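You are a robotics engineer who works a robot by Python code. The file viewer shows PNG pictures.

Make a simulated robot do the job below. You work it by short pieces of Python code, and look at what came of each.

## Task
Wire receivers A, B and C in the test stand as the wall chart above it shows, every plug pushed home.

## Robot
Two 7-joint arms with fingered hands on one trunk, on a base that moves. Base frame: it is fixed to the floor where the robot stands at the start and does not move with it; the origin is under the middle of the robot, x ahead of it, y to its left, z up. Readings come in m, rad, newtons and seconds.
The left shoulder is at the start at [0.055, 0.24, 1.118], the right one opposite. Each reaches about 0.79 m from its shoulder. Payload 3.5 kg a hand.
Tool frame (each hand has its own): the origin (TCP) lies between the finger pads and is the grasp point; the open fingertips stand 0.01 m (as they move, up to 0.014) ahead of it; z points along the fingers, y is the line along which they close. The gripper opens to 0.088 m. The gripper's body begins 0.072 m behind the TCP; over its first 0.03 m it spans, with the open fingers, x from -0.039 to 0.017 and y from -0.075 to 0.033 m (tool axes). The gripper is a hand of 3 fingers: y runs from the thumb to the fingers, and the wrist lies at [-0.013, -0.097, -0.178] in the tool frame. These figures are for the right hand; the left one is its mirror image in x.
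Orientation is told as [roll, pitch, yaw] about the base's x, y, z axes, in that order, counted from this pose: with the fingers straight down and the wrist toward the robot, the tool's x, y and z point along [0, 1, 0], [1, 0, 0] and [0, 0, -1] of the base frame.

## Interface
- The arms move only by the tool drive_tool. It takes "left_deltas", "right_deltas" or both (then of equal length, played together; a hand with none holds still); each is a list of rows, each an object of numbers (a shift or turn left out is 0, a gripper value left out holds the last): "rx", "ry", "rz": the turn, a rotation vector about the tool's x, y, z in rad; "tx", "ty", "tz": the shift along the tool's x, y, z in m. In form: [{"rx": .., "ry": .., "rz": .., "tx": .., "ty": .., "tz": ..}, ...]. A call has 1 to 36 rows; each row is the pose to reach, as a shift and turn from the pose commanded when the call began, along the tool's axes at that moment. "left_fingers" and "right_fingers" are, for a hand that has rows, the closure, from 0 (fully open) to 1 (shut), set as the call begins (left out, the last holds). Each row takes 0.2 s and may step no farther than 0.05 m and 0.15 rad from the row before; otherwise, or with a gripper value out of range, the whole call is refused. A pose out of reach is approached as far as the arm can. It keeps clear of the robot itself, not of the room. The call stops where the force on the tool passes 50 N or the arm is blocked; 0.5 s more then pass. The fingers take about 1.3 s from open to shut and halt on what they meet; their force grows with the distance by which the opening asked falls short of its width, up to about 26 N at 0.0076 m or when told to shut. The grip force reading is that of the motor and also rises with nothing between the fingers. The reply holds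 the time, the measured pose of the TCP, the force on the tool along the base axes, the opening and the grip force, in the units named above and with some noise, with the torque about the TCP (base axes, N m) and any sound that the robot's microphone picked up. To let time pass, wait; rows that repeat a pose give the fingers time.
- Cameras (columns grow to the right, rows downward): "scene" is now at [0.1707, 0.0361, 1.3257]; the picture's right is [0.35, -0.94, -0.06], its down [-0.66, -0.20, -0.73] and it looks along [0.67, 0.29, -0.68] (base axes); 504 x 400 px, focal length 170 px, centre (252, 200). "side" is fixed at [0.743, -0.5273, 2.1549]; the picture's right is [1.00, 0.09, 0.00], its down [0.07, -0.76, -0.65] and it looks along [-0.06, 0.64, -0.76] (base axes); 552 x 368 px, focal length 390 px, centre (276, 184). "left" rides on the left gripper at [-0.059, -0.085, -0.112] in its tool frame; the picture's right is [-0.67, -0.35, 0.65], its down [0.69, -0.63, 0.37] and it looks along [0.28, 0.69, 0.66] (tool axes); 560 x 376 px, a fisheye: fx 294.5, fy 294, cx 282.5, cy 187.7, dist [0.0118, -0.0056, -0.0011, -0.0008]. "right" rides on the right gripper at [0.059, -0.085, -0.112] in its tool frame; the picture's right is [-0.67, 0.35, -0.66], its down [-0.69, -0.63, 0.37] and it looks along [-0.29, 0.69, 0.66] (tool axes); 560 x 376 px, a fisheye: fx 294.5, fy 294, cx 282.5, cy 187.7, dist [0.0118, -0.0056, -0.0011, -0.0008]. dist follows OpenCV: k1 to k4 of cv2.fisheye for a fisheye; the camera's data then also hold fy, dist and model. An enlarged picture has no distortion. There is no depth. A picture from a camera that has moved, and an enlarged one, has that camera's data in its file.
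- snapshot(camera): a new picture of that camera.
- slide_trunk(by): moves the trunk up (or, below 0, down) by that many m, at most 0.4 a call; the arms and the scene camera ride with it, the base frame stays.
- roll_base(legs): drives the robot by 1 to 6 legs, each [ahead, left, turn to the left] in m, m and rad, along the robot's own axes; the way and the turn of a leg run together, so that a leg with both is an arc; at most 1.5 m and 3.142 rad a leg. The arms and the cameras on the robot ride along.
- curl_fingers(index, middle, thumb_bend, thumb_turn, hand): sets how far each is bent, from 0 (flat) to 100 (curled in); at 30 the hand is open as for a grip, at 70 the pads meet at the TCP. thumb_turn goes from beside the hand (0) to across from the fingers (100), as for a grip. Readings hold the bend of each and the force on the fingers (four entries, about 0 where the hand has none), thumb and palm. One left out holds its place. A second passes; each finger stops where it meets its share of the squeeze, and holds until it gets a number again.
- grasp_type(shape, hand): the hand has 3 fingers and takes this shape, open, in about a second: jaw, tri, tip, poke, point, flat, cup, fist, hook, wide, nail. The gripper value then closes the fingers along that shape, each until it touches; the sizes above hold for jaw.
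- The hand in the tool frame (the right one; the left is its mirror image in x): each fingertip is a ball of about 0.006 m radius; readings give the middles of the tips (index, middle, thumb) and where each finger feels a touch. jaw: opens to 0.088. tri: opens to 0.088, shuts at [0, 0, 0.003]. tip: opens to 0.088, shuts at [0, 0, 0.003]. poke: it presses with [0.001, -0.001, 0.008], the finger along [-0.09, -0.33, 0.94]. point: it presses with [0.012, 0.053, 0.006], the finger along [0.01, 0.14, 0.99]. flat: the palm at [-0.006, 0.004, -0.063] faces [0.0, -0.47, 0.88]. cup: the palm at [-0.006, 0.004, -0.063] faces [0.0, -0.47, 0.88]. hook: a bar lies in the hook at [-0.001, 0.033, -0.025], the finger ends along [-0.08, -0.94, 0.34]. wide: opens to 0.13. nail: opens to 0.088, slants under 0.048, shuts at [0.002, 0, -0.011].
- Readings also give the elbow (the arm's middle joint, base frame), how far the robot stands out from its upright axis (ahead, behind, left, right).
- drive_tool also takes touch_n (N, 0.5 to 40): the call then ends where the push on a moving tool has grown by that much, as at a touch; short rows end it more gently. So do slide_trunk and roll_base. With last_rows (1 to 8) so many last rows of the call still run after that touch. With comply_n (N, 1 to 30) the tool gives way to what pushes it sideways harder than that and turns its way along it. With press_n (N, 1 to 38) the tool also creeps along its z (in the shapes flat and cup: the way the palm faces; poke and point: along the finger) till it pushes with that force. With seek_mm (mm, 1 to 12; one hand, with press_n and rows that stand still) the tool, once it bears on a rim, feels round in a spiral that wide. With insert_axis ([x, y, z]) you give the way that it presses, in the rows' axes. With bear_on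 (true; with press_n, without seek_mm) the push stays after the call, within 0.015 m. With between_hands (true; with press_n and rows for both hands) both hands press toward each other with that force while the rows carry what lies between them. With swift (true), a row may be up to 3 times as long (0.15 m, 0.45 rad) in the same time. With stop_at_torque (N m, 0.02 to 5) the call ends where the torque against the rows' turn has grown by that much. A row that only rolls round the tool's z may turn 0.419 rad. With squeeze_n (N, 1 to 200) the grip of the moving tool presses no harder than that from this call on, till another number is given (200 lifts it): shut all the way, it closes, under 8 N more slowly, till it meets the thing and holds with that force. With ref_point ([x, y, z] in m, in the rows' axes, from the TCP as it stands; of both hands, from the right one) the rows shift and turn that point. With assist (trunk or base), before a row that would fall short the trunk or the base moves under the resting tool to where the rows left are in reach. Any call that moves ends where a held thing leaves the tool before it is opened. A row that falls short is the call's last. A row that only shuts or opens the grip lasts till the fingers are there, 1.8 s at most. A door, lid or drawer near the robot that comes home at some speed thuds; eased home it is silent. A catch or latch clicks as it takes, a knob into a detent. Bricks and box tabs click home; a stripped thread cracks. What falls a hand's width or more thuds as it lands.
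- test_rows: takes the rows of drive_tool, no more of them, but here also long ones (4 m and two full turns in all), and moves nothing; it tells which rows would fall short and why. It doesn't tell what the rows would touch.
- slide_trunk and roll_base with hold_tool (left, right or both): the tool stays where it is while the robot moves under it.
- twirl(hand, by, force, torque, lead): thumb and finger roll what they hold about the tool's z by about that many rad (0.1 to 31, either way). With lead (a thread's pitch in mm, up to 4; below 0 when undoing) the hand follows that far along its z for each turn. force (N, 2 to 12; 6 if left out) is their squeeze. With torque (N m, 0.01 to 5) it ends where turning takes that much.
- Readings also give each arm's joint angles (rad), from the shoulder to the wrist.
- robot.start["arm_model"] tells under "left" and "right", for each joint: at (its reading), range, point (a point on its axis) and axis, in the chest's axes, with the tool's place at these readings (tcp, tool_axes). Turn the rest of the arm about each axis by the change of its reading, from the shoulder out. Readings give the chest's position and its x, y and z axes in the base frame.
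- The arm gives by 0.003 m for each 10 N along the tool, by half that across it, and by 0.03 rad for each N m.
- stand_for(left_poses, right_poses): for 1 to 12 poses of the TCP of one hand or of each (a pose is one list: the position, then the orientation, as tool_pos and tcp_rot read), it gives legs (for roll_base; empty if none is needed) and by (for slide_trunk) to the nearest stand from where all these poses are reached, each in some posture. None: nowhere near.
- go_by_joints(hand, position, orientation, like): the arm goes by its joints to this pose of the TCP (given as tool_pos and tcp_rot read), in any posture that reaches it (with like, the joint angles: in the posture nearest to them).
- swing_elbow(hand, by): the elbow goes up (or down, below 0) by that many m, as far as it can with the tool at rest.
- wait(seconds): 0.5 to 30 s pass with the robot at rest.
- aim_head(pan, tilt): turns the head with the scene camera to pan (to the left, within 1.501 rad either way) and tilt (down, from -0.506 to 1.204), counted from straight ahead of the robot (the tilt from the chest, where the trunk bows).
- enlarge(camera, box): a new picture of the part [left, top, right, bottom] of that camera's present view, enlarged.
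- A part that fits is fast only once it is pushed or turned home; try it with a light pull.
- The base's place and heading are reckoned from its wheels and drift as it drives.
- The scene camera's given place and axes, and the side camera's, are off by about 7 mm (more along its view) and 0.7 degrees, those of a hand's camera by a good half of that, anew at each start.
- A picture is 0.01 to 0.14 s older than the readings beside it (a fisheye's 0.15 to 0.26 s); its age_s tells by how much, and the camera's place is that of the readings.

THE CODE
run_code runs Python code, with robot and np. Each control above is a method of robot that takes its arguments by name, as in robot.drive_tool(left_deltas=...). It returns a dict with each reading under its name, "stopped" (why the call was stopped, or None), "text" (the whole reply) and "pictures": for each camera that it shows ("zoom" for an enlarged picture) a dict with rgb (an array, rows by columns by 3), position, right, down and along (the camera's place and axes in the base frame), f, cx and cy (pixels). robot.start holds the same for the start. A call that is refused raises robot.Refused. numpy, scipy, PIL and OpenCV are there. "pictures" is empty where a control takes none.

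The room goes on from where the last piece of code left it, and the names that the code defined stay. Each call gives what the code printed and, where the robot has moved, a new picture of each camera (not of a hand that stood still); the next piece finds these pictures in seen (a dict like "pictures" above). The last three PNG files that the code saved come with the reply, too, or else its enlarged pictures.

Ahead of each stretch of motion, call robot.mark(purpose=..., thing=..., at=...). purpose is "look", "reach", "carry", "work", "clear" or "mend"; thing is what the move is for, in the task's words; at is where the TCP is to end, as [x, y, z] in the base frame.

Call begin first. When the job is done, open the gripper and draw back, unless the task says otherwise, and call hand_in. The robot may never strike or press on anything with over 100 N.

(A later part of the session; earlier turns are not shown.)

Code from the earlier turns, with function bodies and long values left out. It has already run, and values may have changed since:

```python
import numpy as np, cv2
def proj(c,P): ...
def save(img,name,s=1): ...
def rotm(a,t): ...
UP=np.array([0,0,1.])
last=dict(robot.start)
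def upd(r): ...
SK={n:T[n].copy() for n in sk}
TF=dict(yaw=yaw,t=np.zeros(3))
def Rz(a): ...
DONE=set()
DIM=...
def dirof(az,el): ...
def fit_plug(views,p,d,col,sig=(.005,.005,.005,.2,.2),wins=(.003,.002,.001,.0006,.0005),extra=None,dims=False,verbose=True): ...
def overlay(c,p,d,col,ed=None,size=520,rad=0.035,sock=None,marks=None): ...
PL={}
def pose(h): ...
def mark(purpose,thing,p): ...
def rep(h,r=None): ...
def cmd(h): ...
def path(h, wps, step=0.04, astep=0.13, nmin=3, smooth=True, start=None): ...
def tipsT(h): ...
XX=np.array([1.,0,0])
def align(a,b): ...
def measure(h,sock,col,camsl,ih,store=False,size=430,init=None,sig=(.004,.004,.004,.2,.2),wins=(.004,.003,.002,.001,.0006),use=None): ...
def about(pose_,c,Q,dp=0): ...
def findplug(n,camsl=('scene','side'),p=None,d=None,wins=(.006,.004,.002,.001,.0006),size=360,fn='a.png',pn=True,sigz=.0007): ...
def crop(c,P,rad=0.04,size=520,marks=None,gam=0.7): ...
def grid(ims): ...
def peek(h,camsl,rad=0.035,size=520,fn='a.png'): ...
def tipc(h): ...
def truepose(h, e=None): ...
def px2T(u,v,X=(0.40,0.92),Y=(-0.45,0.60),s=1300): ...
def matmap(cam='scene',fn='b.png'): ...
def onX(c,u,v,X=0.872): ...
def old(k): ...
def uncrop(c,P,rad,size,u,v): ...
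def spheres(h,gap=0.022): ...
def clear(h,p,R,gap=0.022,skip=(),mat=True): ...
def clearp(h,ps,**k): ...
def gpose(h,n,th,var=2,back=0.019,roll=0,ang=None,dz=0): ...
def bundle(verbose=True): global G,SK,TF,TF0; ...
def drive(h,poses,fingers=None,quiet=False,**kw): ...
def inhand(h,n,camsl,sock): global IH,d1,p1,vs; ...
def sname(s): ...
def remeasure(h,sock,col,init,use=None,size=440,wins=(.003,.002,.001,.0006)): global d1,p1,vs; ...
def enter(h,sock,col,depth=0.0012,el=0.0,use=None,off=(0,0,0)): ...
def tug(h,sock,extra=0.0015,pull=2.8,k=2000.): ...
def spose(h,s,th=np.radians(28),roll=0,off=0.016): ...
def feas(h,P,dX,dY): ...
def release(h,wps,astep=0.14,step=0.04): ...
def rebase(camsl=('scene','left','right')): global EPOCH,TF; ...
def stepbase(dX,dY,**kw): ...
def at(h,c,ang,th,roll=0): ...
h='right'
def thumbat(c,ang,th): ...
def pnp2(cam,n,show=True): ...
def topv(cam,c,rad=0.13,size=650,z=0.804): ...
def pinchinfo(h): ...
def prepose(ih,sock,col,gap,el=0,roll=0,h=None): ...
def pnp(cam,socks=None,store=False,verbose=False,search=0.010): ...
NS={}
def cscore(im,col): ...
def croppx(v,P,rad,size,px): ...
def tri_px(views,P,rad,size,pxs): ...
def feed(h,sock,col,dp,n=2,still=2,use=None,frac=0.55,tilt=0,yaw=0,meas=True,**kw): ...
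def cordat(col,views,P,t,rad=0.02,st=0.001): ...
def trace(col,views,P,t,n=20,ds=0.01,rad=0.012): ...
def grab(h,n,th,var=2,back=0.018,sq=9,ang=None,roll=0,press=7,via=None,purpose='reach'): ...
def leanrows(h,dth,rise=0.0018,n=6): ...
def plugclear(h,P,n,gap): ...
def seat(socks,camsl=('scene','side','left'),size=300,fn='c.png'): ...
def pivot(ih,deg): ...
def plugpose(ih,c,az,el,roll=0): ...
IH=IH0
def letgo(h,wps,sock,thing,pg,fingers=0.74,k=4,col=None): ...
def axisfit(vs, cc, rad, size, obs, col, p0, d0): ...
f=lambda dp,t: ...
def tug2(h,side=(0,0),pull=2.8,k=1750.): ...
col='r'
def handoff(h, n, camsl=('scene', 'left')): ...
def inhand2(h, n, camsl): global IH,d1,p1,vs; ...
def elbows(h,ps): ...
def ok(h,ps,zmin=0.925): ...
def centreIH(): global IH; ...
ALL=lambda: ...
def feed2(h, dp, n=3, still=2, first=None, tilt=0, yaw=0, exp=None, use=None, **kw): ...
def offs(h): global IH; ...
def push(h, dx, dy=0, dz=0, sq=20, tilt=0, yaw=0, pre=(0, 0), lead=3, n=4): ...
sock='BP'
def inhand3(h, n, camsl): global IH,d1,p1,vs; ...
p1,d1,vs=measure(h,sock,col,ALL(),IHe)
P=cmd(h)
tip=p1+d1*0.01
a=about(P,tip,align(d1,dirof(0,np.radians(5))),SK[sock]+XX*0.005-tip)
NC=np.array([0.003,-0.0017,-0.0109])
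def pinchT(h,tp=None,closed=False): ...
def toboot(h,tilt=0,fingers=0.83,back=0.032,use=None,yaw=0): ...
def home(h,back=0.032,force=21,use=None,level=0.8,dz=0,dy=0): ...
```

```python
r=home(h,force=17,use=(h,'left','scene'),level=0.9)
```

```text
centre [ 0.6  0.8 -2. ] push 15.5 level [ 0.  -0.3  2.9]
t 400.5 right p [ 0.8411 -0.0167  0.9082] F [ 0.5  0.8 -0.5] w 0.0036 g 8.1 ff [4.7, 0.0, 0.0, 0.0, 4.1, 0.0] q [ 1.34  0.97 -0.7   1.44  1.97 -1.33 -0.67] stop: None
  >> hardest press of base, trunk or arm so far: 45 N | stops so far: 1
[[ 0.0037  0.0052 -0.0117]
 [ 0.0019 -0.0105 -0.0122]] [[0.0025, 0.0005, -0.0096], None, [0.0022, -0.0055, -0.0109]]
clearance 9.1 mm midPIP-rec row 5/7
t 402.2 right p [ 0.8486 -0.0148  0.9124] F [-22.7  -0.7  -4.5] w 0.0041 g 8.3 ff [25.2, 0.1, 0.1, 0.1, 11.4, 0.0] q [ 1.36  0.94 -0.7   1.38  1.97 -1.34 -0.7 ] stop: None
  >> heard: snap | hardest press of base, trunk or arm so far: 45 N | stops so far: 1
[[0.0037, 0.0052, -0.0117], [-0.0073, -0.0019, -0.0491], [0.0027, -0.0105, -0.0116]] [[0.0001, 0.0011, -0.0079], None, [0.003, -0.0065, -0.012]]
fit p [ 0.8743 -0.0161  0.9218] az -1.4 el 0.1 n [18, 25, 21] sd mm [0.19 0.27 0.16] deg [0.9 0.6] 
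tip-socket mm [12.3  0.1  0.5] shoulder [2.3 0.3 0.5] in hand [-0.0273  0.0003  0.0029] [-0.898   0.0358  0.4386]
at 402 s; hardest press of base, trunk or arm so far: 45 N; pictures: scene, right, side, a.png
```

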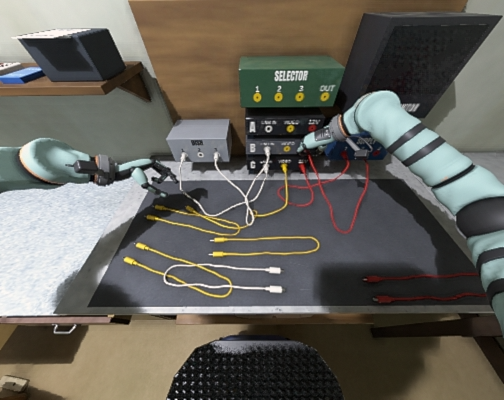

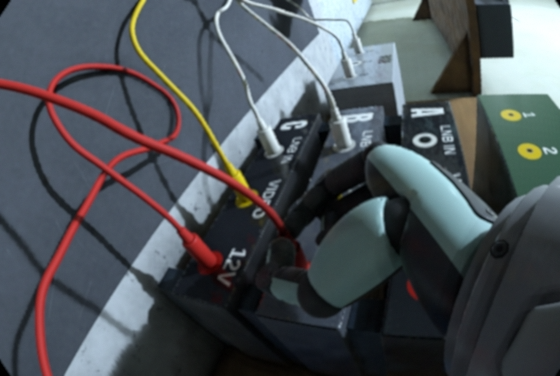

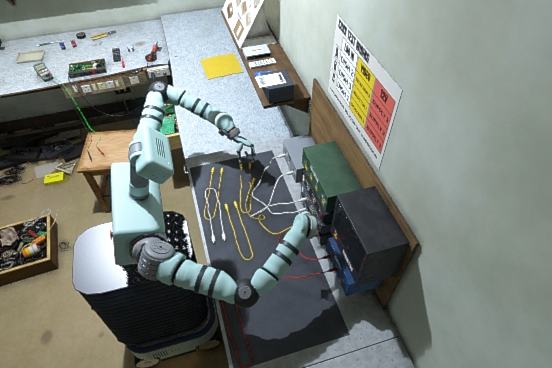

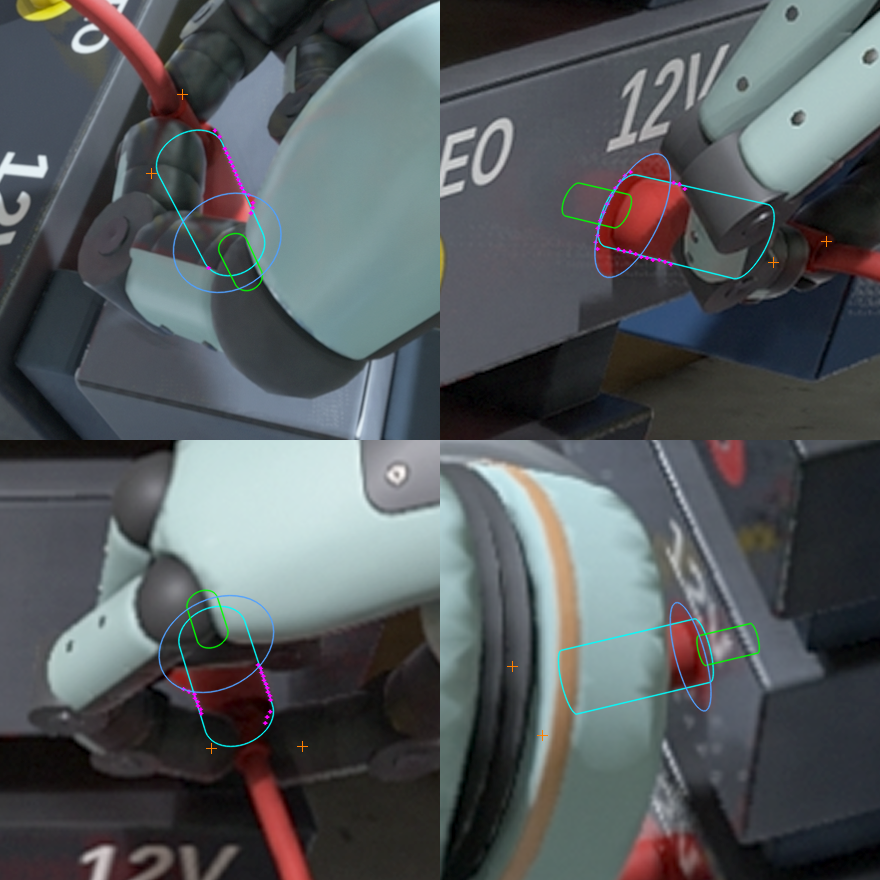

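```python
print(tug2(h,(0.0,-0.001),pull=2.5,k=2300));print(last[h+'_fingertips'],last[h+'_touch'])
p1,d1,vs=measure(h,sock,col,['left','scene','side'],None,init=(SK[sock],XX),wins=(.001,.0006),size=400)
n_='y2b';findplug(n_,('scene','left','side'),fn='b.png')
save(np.hstack([topv(c,[0.61,0.23],0.07,520,z=0.804) for c in('scene','left','side')]),'c.png')
```

```text
t 403.4 right p [ 0.845  -0.0165  0.9104] F [ 2.8 -0.1  0.2] w 0.0013 g 8.0 ff [5.1, 0.0, 0.0, 0.0, 5.4, 0.0] q [ 1.34  0.97 -0.7   1.43  1.96 -1.33 -0.68] stop: None
  >> hardest press of base, trunk or arm so far: 45 N | stops so far: 1
[ 2.7827 -0.1281  0.2   ]
[[0.0032, 0.0052, -0.0105], [-0.0073, -0.0019, -0.0491], [0.001, -0.0087, -0.0121]] [[0.0028, 0.0008, -0.0091], None, [0.0005, -0.0049, -0.0113]]
fit p [ 0.8739 -0.0157  0.9216] az 1.3 el 4.2 n [29, 20, 28] sd mm [0.12 0.15 0.18] deg [0.6 1.1] 
tip-socket mm [11.9  0.9  1. ] shoulder [1.9 0.7 0.3] in hand [-0.0308  0.0027  0.0025] [-0.9251  0.0889  0.3692]
fit p [0.6034 0.2706 0.8074] az 92.7 el 0.2 n [56, 54, 56] sd mm [0.07 0.1  0.15] deg [0.3 0.5]
at 403 s; hardest press of base, trunk or arm so far: 45 N; pictures: scene, right, side, a.png, b.png, c.png
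```

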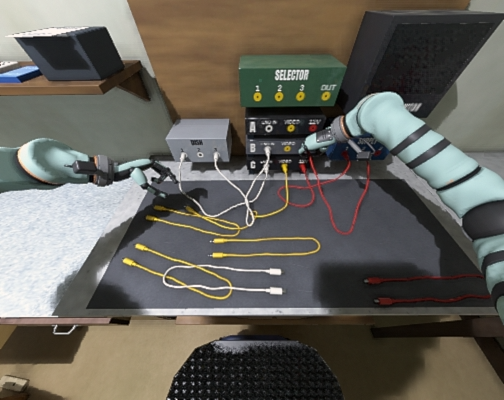

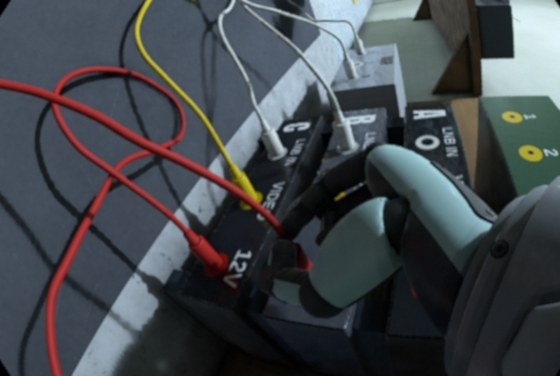

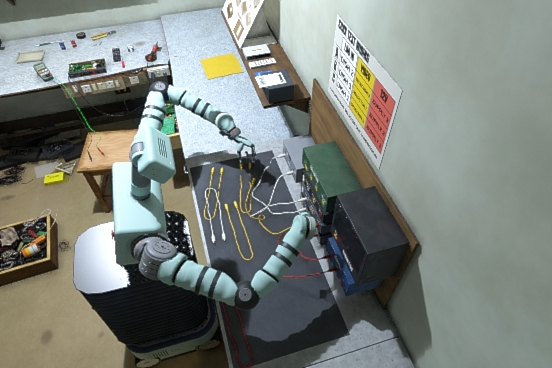

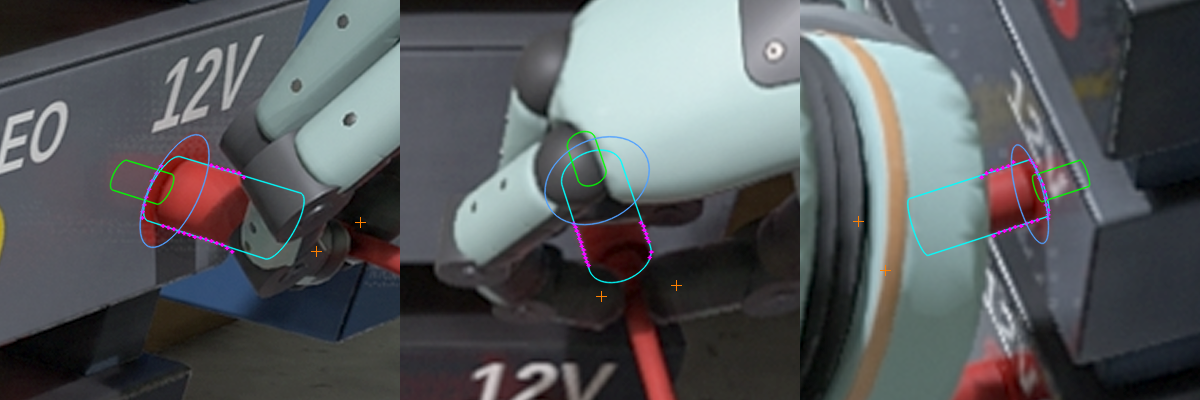

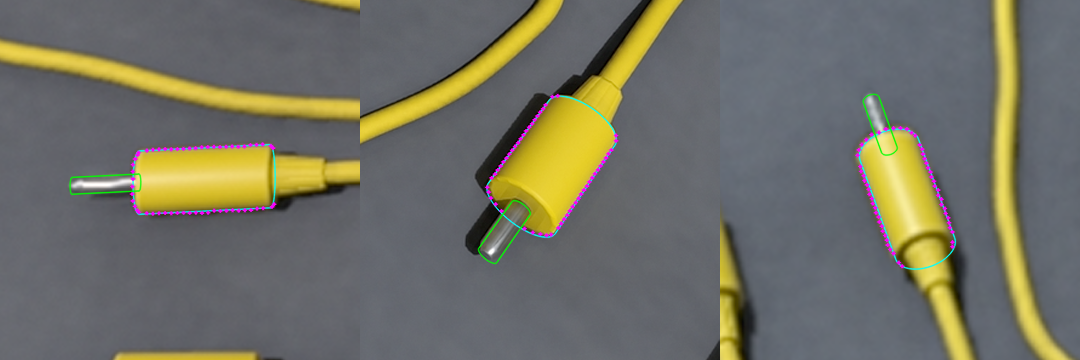

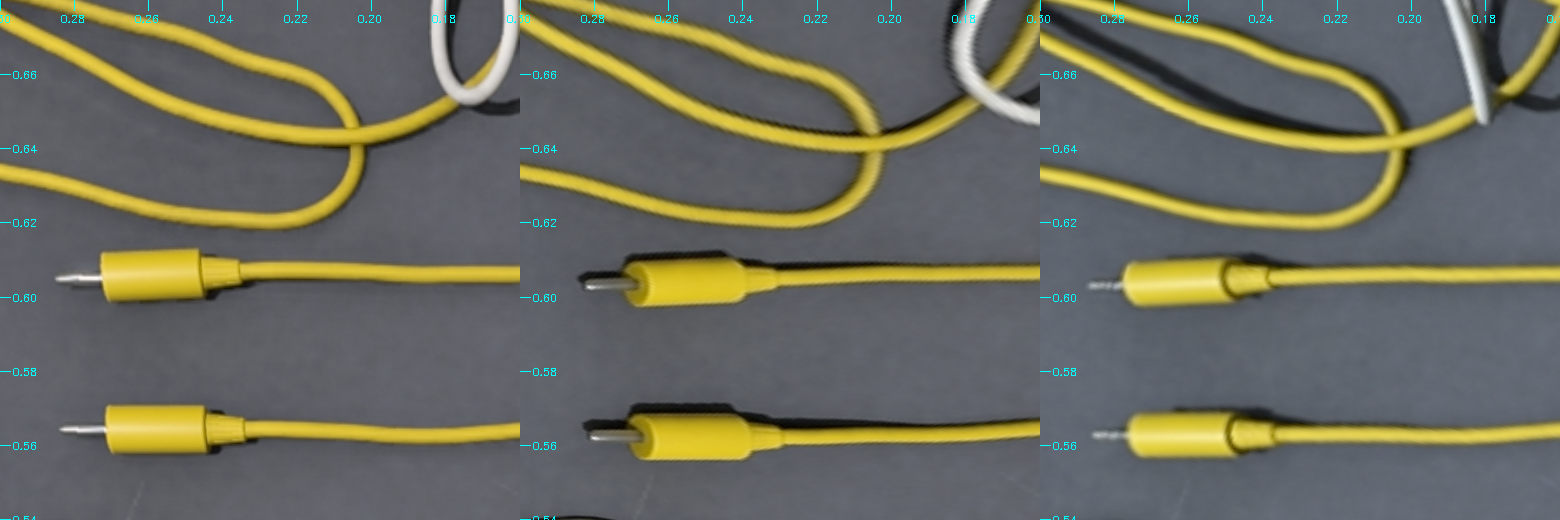

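```python
DONE.add('BP')
TH=np.radians(3);ang=np.radians(88)
pg,Rg=gpose(h,n_,TH,2,0.0185,0,ang);dd=PL[n_][1].copy();dd[2]=0
st=pg+np.array([-0.002,-0.068,0]);hov=(st+[0,0,0.016],Rg)
wps=[at(h,[0.72,0.03,0.96],np.radians(30),np.radians(18)),(st+[0.005,-0.02,0.07],Rg),hov]
print(ok(h,release(h,wps)+path(h,[(pg,Rg)],start=hov)))
r=letgo(h,wps,'BP','yellow lead plug',pg,fingers=0.8);print(last[h+'_elbow'])
sock='BV';col='y'
c=tipsT(h)[[0,2]].mean(0);print(c)
peek(h,[h,'scene','left'],rad=0.05)
print(ok(h,path(h,[(st,Rg),(pg,Rg)])))
```

```text
elbow lowest [ 0.577 -0.016  0.973] row 20 end [ 0.57 -0.    0.97] ikerr 0.000
True
clearance 28.2 mm midPIP-rec row 0/16
elbow lowest [ 0.584 -0.077  0.976] row 17 end [ 0.58 -0.08  0.98] ikerr 0.000
t 405.3 right p [ 0.8178 -0.0083  0.941 ] F [-0.2 -0.8  0.5] w 0.0187 g 0.1 ff [0.1, 0.0, 0.0, 0.0, 0.1, 0.1] q [ 1.38  1.02 -0.68  1.51  2.07 -1.4  -0.63] stop: None
  >> hardest press of base, trunk or arm so far: 45 N | stops so far: 1
elbow lowest [ 0.583 -0.076  0.976] row 14 end [ 0.58 -0.08  0.98] ikerr 0.000
t 409.5 right p [0.6008 0.1852 0.8115] F [-0.1  1.3 -0.2] w 0.0186 g 0.0 ff [0.1, 0.0, 0.0, 0.0, 0.1, 0.1] q [ 1.53  0.4  -1.1   1.41  2.69 -2.19 -1.  ] stop: None
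  >> hardest press of base, trunk or arm so far: 45 N | stops so far: 1
[0.5677, 0.1655, 0.9766]
[0.6006 0.1827 0.8229]
elbow lowest [ 0.578 -0.048  0.967] row 1 end [ 0.57 -0.    0.97] ikerr 0.000
True
at 410 s; hardest press of base, trunk or arm so far: 45 N; pictures: scene, right, side, a.png
```

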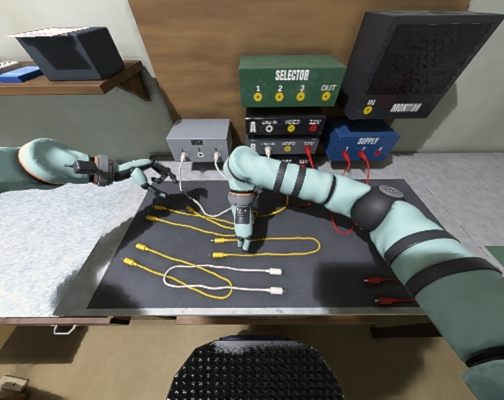

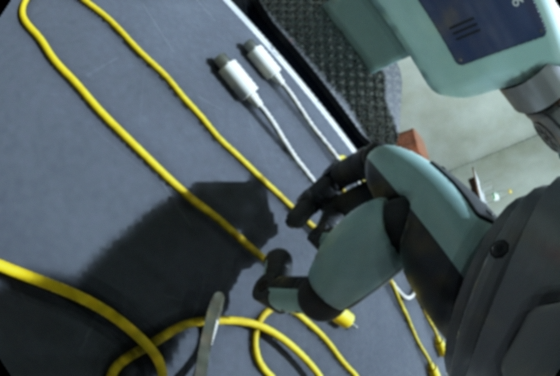

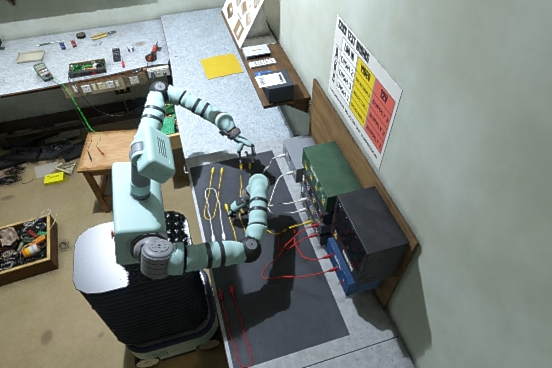

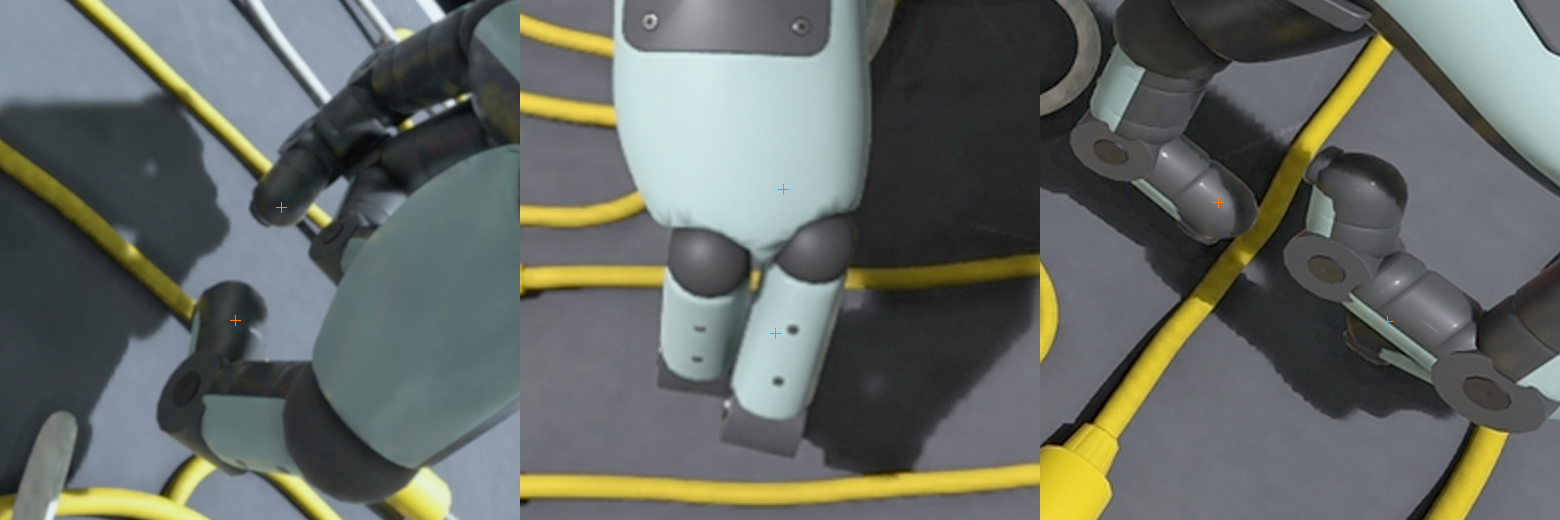

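```python
pm,Rm=pose(h);pc_,Rc_=cmd(h);print(pm-pc_)
sk=np.array([0,0,0.0014])
ps=path(h,[(st+sk+[0.001,0,0],Rg)],step=0.012)+path(h,[(pg+sk+[0.0003,-0.02,0],Rg),(pg+sk,Rg)],start=(st+sk+[0.001,0,0],Rg),step=0.018);ps+=[ps[-1]];assert ok(h,ps)
r=drive(h,ps)
im=findplug(n_,('left',h),pn=True,fn='b.png');print(tipsT(h)[[0,2]],PL[n_][0]-0.0185*PL[n_][1])
peek(h,[h,'scene','left'],rad=0.05)
```

```text
[-0.001  -0.001  -0.0004]
elbow lowest [ 0.579 -0.075  0.967] row 2 end [ 0.57 -0.    0.97] ikerr 0.000
t 411.7 right p [0.6018 0.2543 0.7995] F [ 0.2  0.1 -0.3] w 0.0184 g 0.0 ff [0.0, 0.0, 0.1, 0.0, 0.1, 0.0] q [ 1.59  0.17 -1.11  1.13  2.63 -2.18 -1.06] stop: None
  >> hardest press of base, trunk or arm so far: 45 N | stops so far: 1
fit p [0.6043 0.2671 0.8082] az 91.3 el 0.0 n [26, 42] sd mm [0.1  0.18 0.18] deg [0.5 0.5] 
[[0.5871 0.2524 0.81  ]
 [0.6179 0.2509 0.8101]] [0.6047 0.2486 0.8082]
at 412 s; hardest press of base, trunk or arm so far: 45 N; pictures: scene, right, side, b.png, a.png
```

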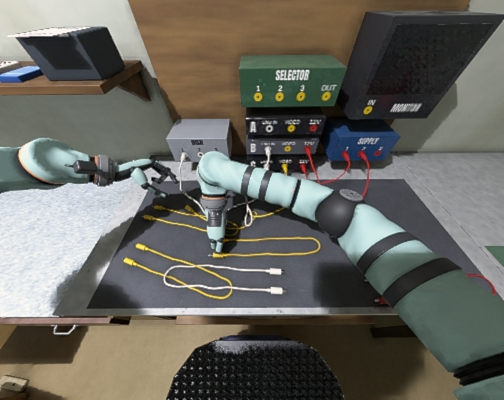

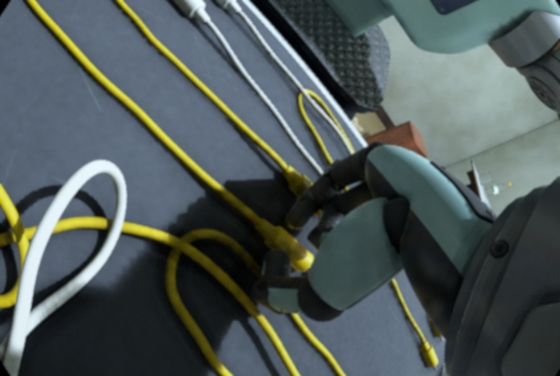

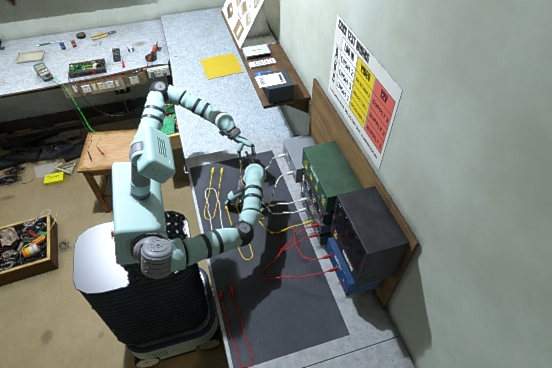

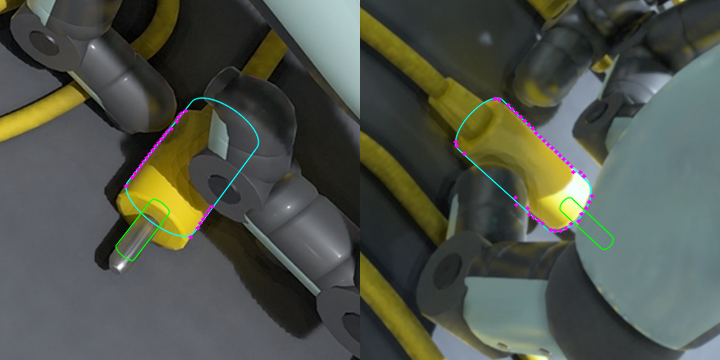

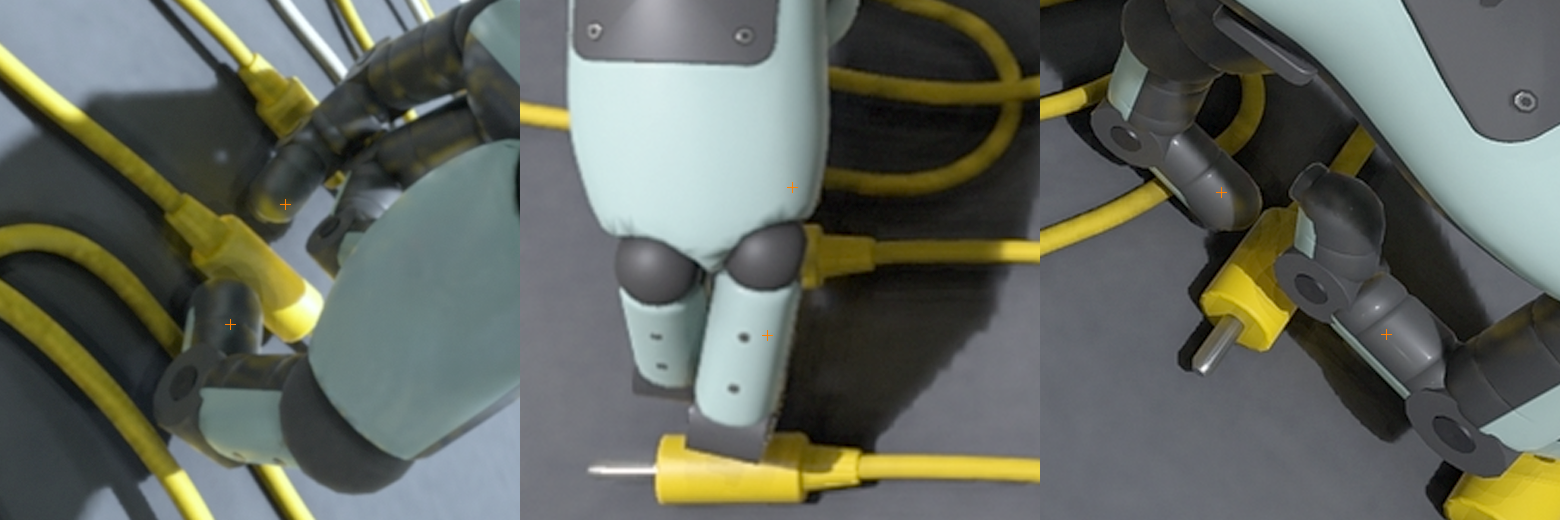

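```python
PL[n_]=(np.array([0.6034,0.2706,0.8074]),dirof(np.radians(92.5),0))
pg,Rg=gpose(h,n_,TH,2,0.0185,0,ang)
sep=grab(h,n_,TH,back=0.0185,ang=ang,sq=6,press=4,via=[(pg+[0,0,0.0005],Rg)])
inhand3(h,n_,['left']);pinchinfo(h)
for a in(28,34,40):
    print(a,ok(h,leanrows(h,a,n=6)))
```

```text
elbow lowest [ 0.573 -0.003  0.974] row 2 end [ 0.57 -0.    0.97] ikerr 0.000
  >> hardest press of base, trunk or arm so far: 45 N | stops so far: 1
  >> hardest press of base, trunk or arm so far: 45 N | stops so far: 1
  >> hardest press of base, trunk or arm so far: 45 N | stops so far: 1
t 414.2 right p [0.6016 0.2538 0.796 ] F [0.8 0.2 5.1] w 0.0174 g 0.1 ff [2.5, 0.0, 0.1, 0.0, 0.1, 0.0] q [ 1.58  0.16 -1.11  1.13  2.62 -2.18 -1.07] stop: None
t 416.6 right p [0.6035 0.2533 0.7953] F [-0.2  1.3  3.2] w 0.008 g 6.1 ff [7.5, 0.0, 0.1, 0.0, 5.3, 0.0] q [ 1.58  0.16 -1.11  1.12  2.62 -2.18 -1.07] stop: None
  >> hardest press of base, trunk or arm so far: 45 N | stops so far: 1
[[ 0.003   0.0074 -0.0107]
 [ 0.0022 -0.0122 -0.012 ]] [[0.0043, 0.0061, -0.0096], None, [0.0018, -0.0079, -0.0122]]
tip separation 19.7
fit p [0.6033 0.2693 0.8058] az 93.6 el 0.1 n [34] sd mm [0.19 1.07 1.81] deg [0.7 3.6] 
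fit p [0.6026 0.2682 0.8068] az 92.6 el -0.5 n [40] sd mm [0.55 0.59 0.67] deg [1.1 1.3] 
IH (array([-0.0154,  0.0013, -0.0107]), array([-0.9952,  0.0768,  0.0609]))
pinch 18.3 mm behind shoulder; axis-pinch [ 0.1  2.3 -0.5] theta 3.5 yaw 4.4
elbow lowest [ 0.553 -0.067  0.904] row 5 end [ 0.55 -0.07  0.9 ] ikerr 0.000
ELBOW TOO LOW
28 False
elbow lowest [ 0.544 -0.075  0.889] row 5 end [ 0.54 -0.07  0.89] ikerr 0.000
ELBOW TOO LOW
34 False
elbow lowest [ 0.534 -0.081  0.875] row 5 end [ 0.53 -0.08  0.87] ikerr 0.000
ELBOW TOO LOW
40 False
at 417 s; hardest press of base, trunk or arm so far: 45 N; pictures: scene, right, side, a.png
```

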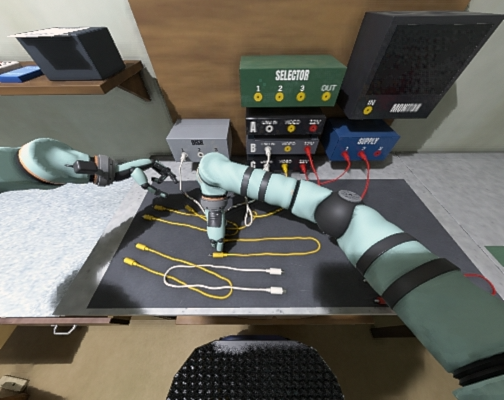

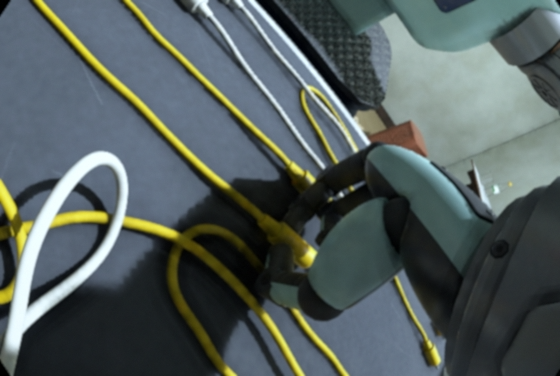

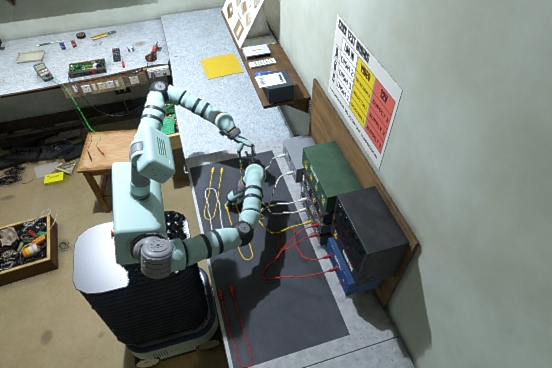

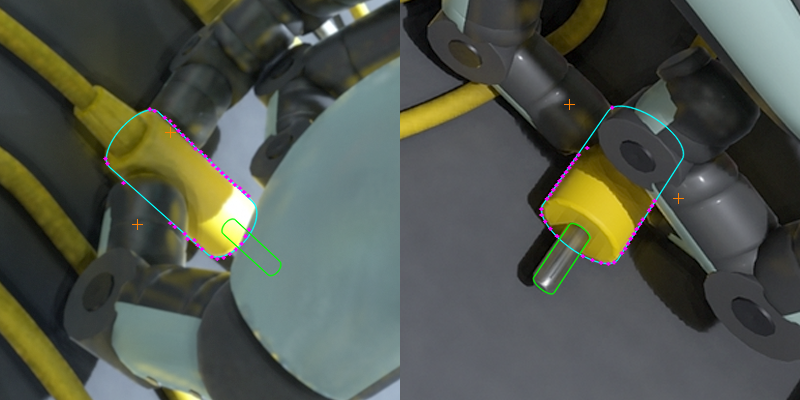

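```python
def leanturn(h,dth,dyaw,shift,rise=0.0012,n=7):
    ps=leanrows(h,dth,rise=rise,n=n);t=np.array(last[h+'_fingertips'])[[0,2]].mean(0);ss=(np.arange(n)+1)/n;ss=0.5*ss+0.5*(3*ss**2-2*ss**3)
    return [about(P,P[0]+P[1]@t,rotm(UP,np.radians(dyaw)*s),np.array([shift[0],shift[1],0])*s) for P,s in zip(ps,ss)]
for dy,sh in((0,(0,-0.08)),(-25,(0,-0.03)),(-25,(0,-0.08)),(-35,(0,-0.06)),(-20,(0.01,-0.12))):
    print(dy,sh,ok(h,leanturn(h,34,dy,sh,n=8)))
```

```text
elbow lowest [ 0.532 -0.145  0.885] row 7 end [ 0.53 -0.14  0.89] ikerr 0.000
ELBOW TOO LOW
0 (0, -0.08) False
elbow lowest [ 0.512 -0.138  0.856] row 7 end [ 0.51 -0.14  0.86] ikerr 0.000
ELBOW TOO LOW
-25 (0, -0.03) False
elbow lowest [ 0.497 -0.179  0.857] row 7 end [ 0.5  -0.18  0.86] ikerr 0.000
ELBOW TOO LOW
-25 (0, -0.08) False
elbow lowest [ 0.492 -0.174  0.849] row 7 end [ 0.49 -0.17  0.85] ikerr 0.000
ELBOW TOO LOW
-35 (0, -0.06) False
elbow lowest [ 0.496 -0.2    0.868] row 7 end [ 0.5  -0.2   0.87] ikerr 0.000
ELBOW TOO LOW
-20 (0.01, -0.12) False
at 417 s; hardest press of base, trunk or arm so far: 45 N; pictures: none, as the robot has not moved
```

```python
mark('carry','yellow lead plug to receiver B VIDEO',spose(h,sock)[0])
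c0=cmd(h)
r=upd(robot.swing_elbow(hand=h,by=0.09));rep(h);print(last['right_elbow'],r['stopped'],pose(h)[0]-c0[0])
ps=leanrows(h,36,rise=0.0014,n=6);ps+=[ps[-1]];print(ok(h,ps))
```

```text
t 417.6 right p [0.6032 0.2531 0.795 ] F [1.4 2.5 4.5] w 0.0087 g 5.8 ff [9.0, 0.0, 0.1, 0.1, 5.5, 0.0] q [ 1.81  0.23 -1.5   1.13  2.82 -1.83 -1.38] stop: None
[0.539, 0.2347, 1.0365] None [-0.0004  0.0002  0.0007]
elbow lowest [ 0.577 -0.104  0.965] row 5 end [ 0.58 -0.1   0.96] ikerr 0.000
True
at 418 s; hardest press of base, trunk or arm so far: 45 N; pictures: scene, side
```

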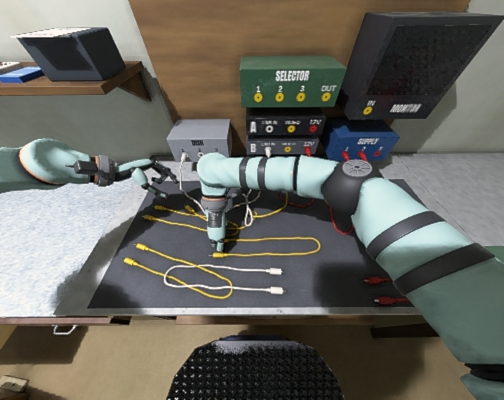

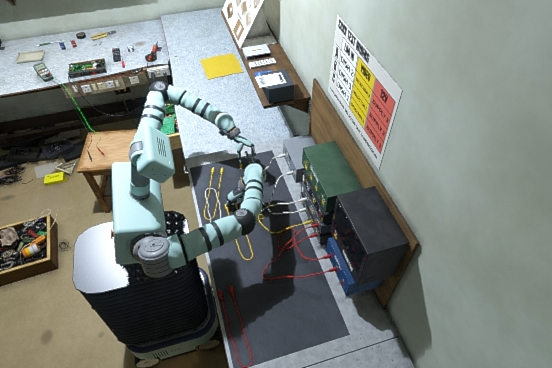

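```python
r=drive(h,ps);print(last[h+'_fingertips'],last[h+'_touch'],last[h+'_elbow'])
c=tipsT(h)[[0,2]].mean(0);d0=dirof(np.radians(92),np.radians(10));PL[n_]=(c+d0*0.019,d0)
inhand3(h,n_,['scene','left']);pinchinfo(h)
```

```text
t 419.2 right p [0.6023 0.2554 0.7995] F [1.2 1.5 5.7] w 0.008 g 6.6 ff [8.2, 0.0, 0.0, 0.0, 6.0, 0.1] q [ 1.4   0.44 -1.09  1.42  2.56 -1.62 -1.77] stop: None
  >> hardest press of base, trunk or arm so far: 45 N | stops so far: 1
[[0.003, 0.0074, -0.0107], [-0.0074, -0.002, -0.0491], [0.0022, -0.0122, -0.012]] [[0.0042, 0.0042, -0.009], None, [0.0012, -0.0078, -0.0111]] [0.5665, 0.1377, 0.9432]
fit p [0.6036 0.266  0.813 ] az 93.1 el 15.6 n [27, 50] sd mm [0.08 0.12 0.18] deg [0.4 1. ] 
fit p [0.6021 0.2649 0.8121] az 92.9 el 15.7 n [29] sd mm [0.8  1.23 0.29] deg [1.4 1.1] 
IH (array([-0.0154,  0.0009, -0.0038]), array([-0.9158,  0.0759,  0.3943]))
pinch 19.7 mm behind shoulder; axis-pinch [ 0.1  1.8 -0.2] theta 23.2 yaw 4.4
at 419 s; hardest press of base, trunk or arm so far: 45 N; pictures: scene, right, side, a.png
```

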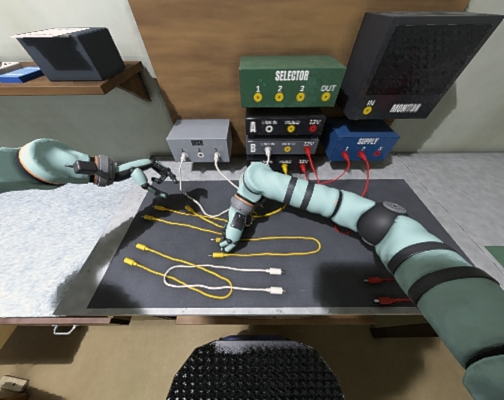

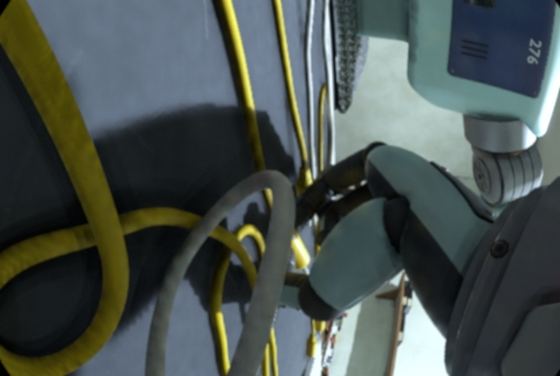

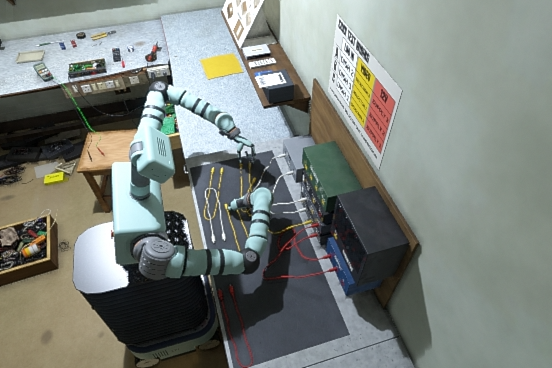

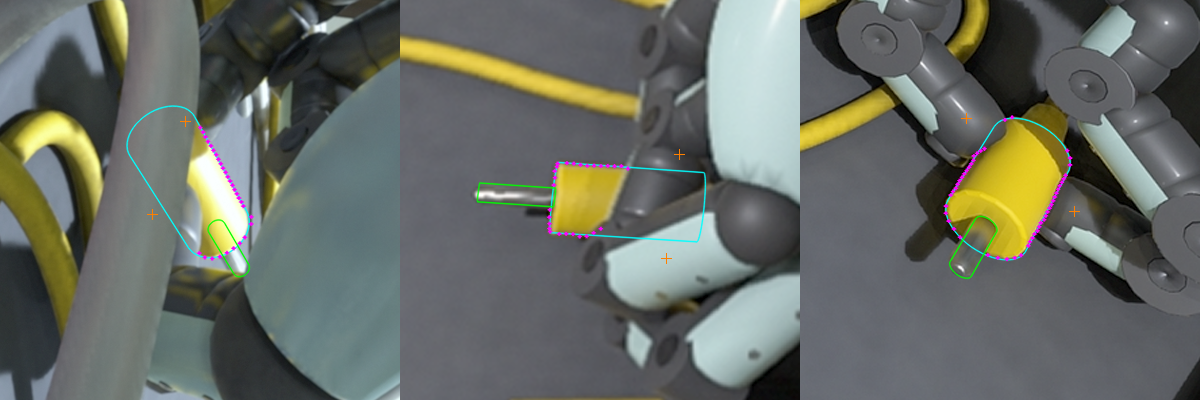

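```python
p,R=cmd(h)
r=drive(h,[(p+np.array([0,0,0.013])*s,R) for s in(0.3,0.7,1)],fingers=1.0,squeeze_n=9)
IHe=pivot(IH,4)
pre=prepose(IHe,sock,col,0.010,el=4)
w1=plugpose(IH,[0.60,0.255,0.88],88,14)
w2=plugpose(IHe,[0.645,0.14,0.935],52,12)
w3=plugpose(IHe,[0.75,0.055,0.93],8,8)
ps=path(h,[w1,w2,w3,pre],step=0.04);ps+=[ps[-1]]*2;print(len(ps));clearp(h,ps[2:],gap=0.01);assert ok(h,ps)
r=drive(h,ps,fingers=1.0,squeeze_n=10)
print(last[h+'_fingertips'],last[h+'_touch'],last[h+'_elbow'])
p1,d1,vs=measure(h,sock,col,ALL(),IHe,use=(h,'left','scene'))
```

```text
t 420.2 right p [0.602  0.2557 0.8114] F [-0.6 -0.1 -0.5] w 0.006 g 9.2 ff [7.9, 0.0, 0.0, 0.0, 7.9, 0.0] q [ 1.42  0.45 -1.08  1.44  2.58 -1.62 -1.74] stop: None
  >> hardest press of base, trunk or arm so far: 45 N | stops so far: 1
19
clearance 14.0 mm idxPIP-BL row 14/17
elbow lowest [ 0.574 -0.111  0.958] row 0 end [ 0.55 -0.23  1.06] ikerr 0.000
t 424.1 right p [0.8357 0.0469 0.9083] F [-0.2 -0.4  1. ] w 0.0058 g 9.8 ff [8.8, 0.0, 0.1, 0.0, 8.8, 0.1] q [ 1.62  0.99 -1.14  1.45  2.04 -1.05 -0.6 ] stop: None
  >> hardest press of base, trunk or arm so far: 45 N | stops so far: 1
[[0.0031, 0.0074, -0.0104], [-0.0074, -0.002, -0.0491], [0.0023, -0.0107, -0.012]] [[0.0027, 0.0039, -0.0103], None, [0.0021, -0.0067, -0.0121]] [0.5978, 0.0137, 1.06]
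fit p [0.848  0.0477 0.9177] az 0.9 el 2.8 n [39, 18, 56] sd mm [0.19 0.13 0.16] deg [0.5 0.6] 
tip-socket mm [-11.   -0.7  -3. ] shoulder [-24.   -0.9  -3.6] in hand [-0.015   0.0018 -0.0038] [-0.9326  0.0929  0.3486]
at 424 s; hardest press of base, trunk or arm so far: 45 N; pictures: scene, right, side, a.png
```

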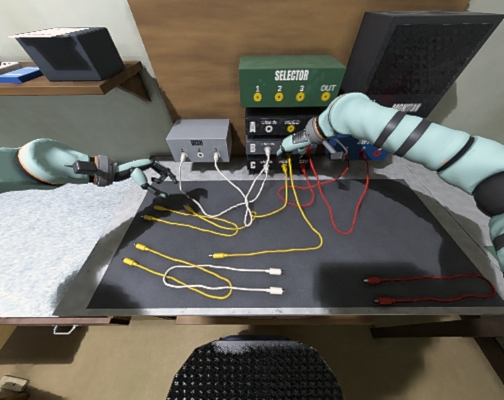

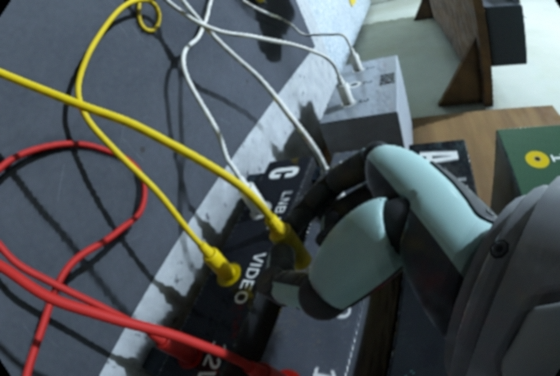

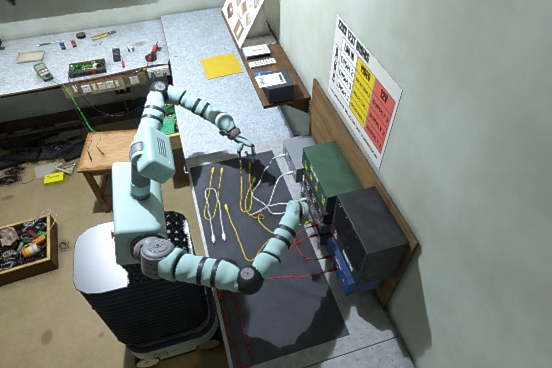

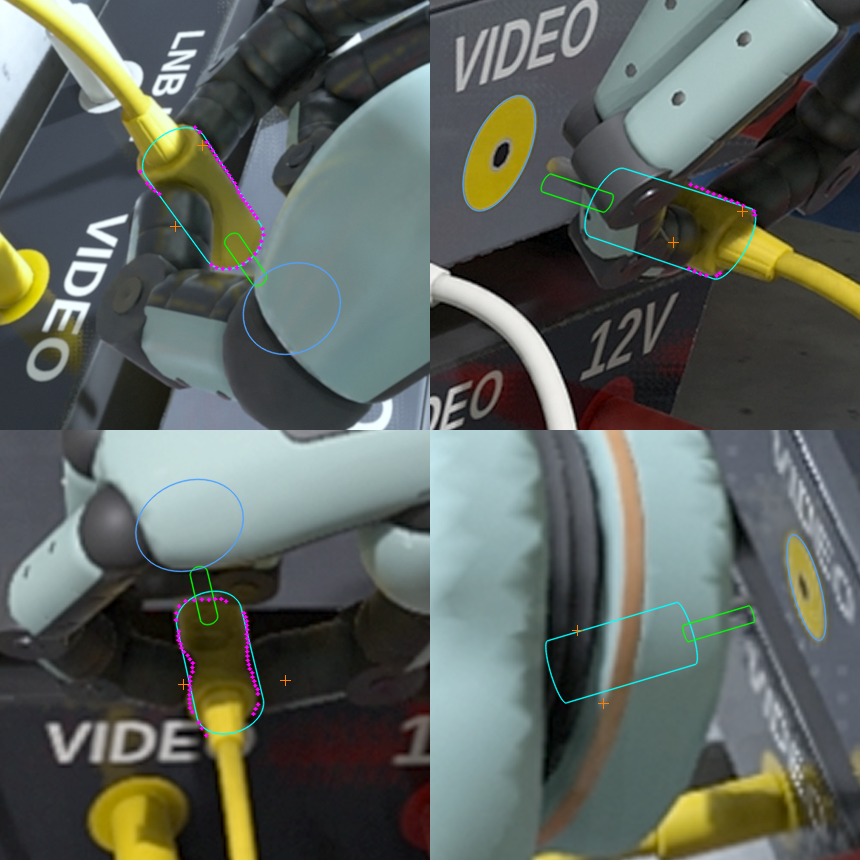

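```python
def refit(vs,obs,cc,rad,size,use,p0=None,d0=None,wins=(.002,.001,.0006),w=5.):
    # edge fit plus hand-picked points: obs=(view index, feature, px in the crop about cc)
    global p1,d1
    m=DIM[col];S=dict(tip=m['Lp']-0.0008,sh=0,rear=-m['L'],boot=-m['L']-0.0098)
    uv=[(vs[i],S[k],croppx(vs[i],cc,rad,size,px)) for i,k,px in obs]
    ex=lambda p,d: np.concatenate([(proj(v,p+d*s)-u)*((p-v['position'])@v['along'])/v['f']*1000*w for v,s,u in uv])
    fv=[v for v in vs if v['cam'] in use]
    p1,d1,ed=fit_plug(fv,p1 if p0 is None else p0,d1 if d0 is None else d0,col,wins=wins,extra=ex);eds={v['cam']:e for v,e in zip(fv,ed)};print('point res mm',np.round(ex(p1,d1)/w,1))
    save(grid([overlay(v,p1,d1,col,eds.get(v['cam']),size=450,rad=0.04,sock=sock) for v in vs]),'a.png')
    print('tip-socket mm',np.round((p1+d1*m['Lp']-SK[sock])*1000,1),'shoulder',np.round((p1-SK[sock])*1000,1))
cc=p1-d1*0.008
refit(vs,[(1,'tip',(554-430,164))],cc,0.04,430,(h,'left'),d0=dirof(0.0,0.12),p0=p1+[0,0,0.0015])
```

```text
fit p [0.8498 0.0462 0.9196] az -1.7 el 7.0 n [29, 18] sd mm [0.24 0.19 0.11] deg [0.6 0.4] 
point res mm [0.1 0.1]
tip-socket mm [-9.3 -2.8 -0.2] shoulder [-22.2  -2.4  -1.7]
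at 424 s; hardest press of base, trunk or arm so far: 45 N; pictures: a.png
```

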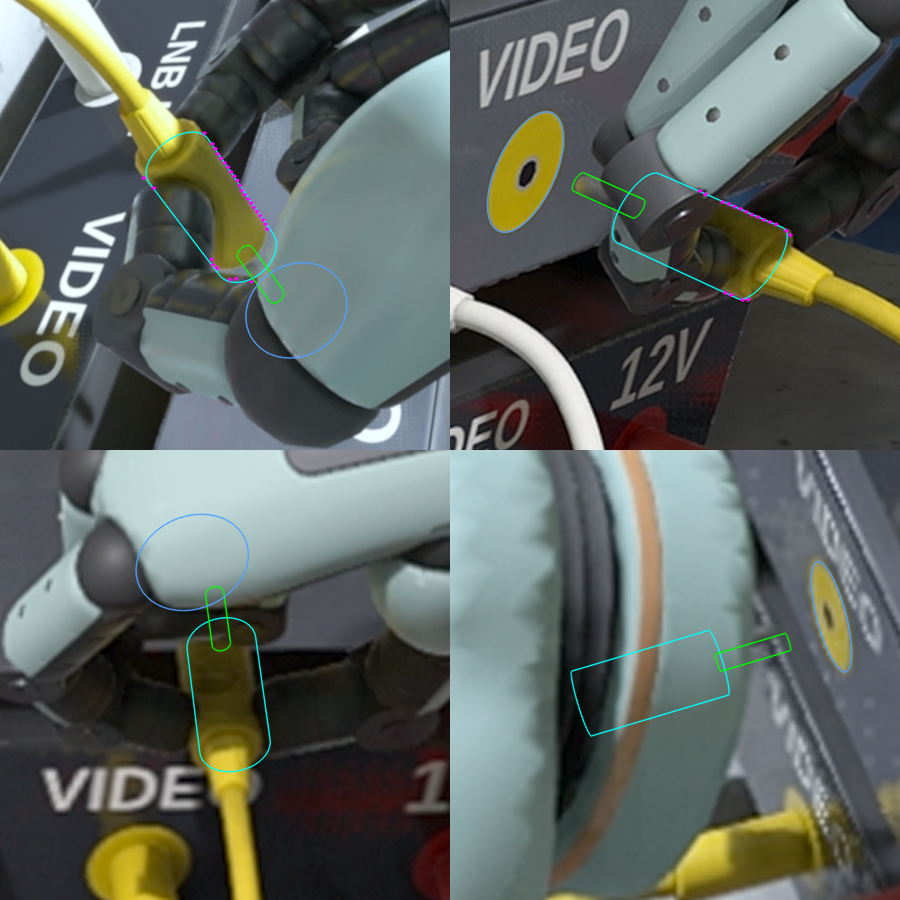

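```python
cc=SK[sock]+[-0.033,-0.001,-0.003]
save(grid([crop(v,cc,0.032,640,gam=0.65) for v in vs]),'a.png');print(NS)
```

```text
{'right': 1, 'left': 5, 'scene': 8, 'side': 4}
at 424 s; hardest press of base, trunk or arm so far: 45 N; pictures: a.png
```

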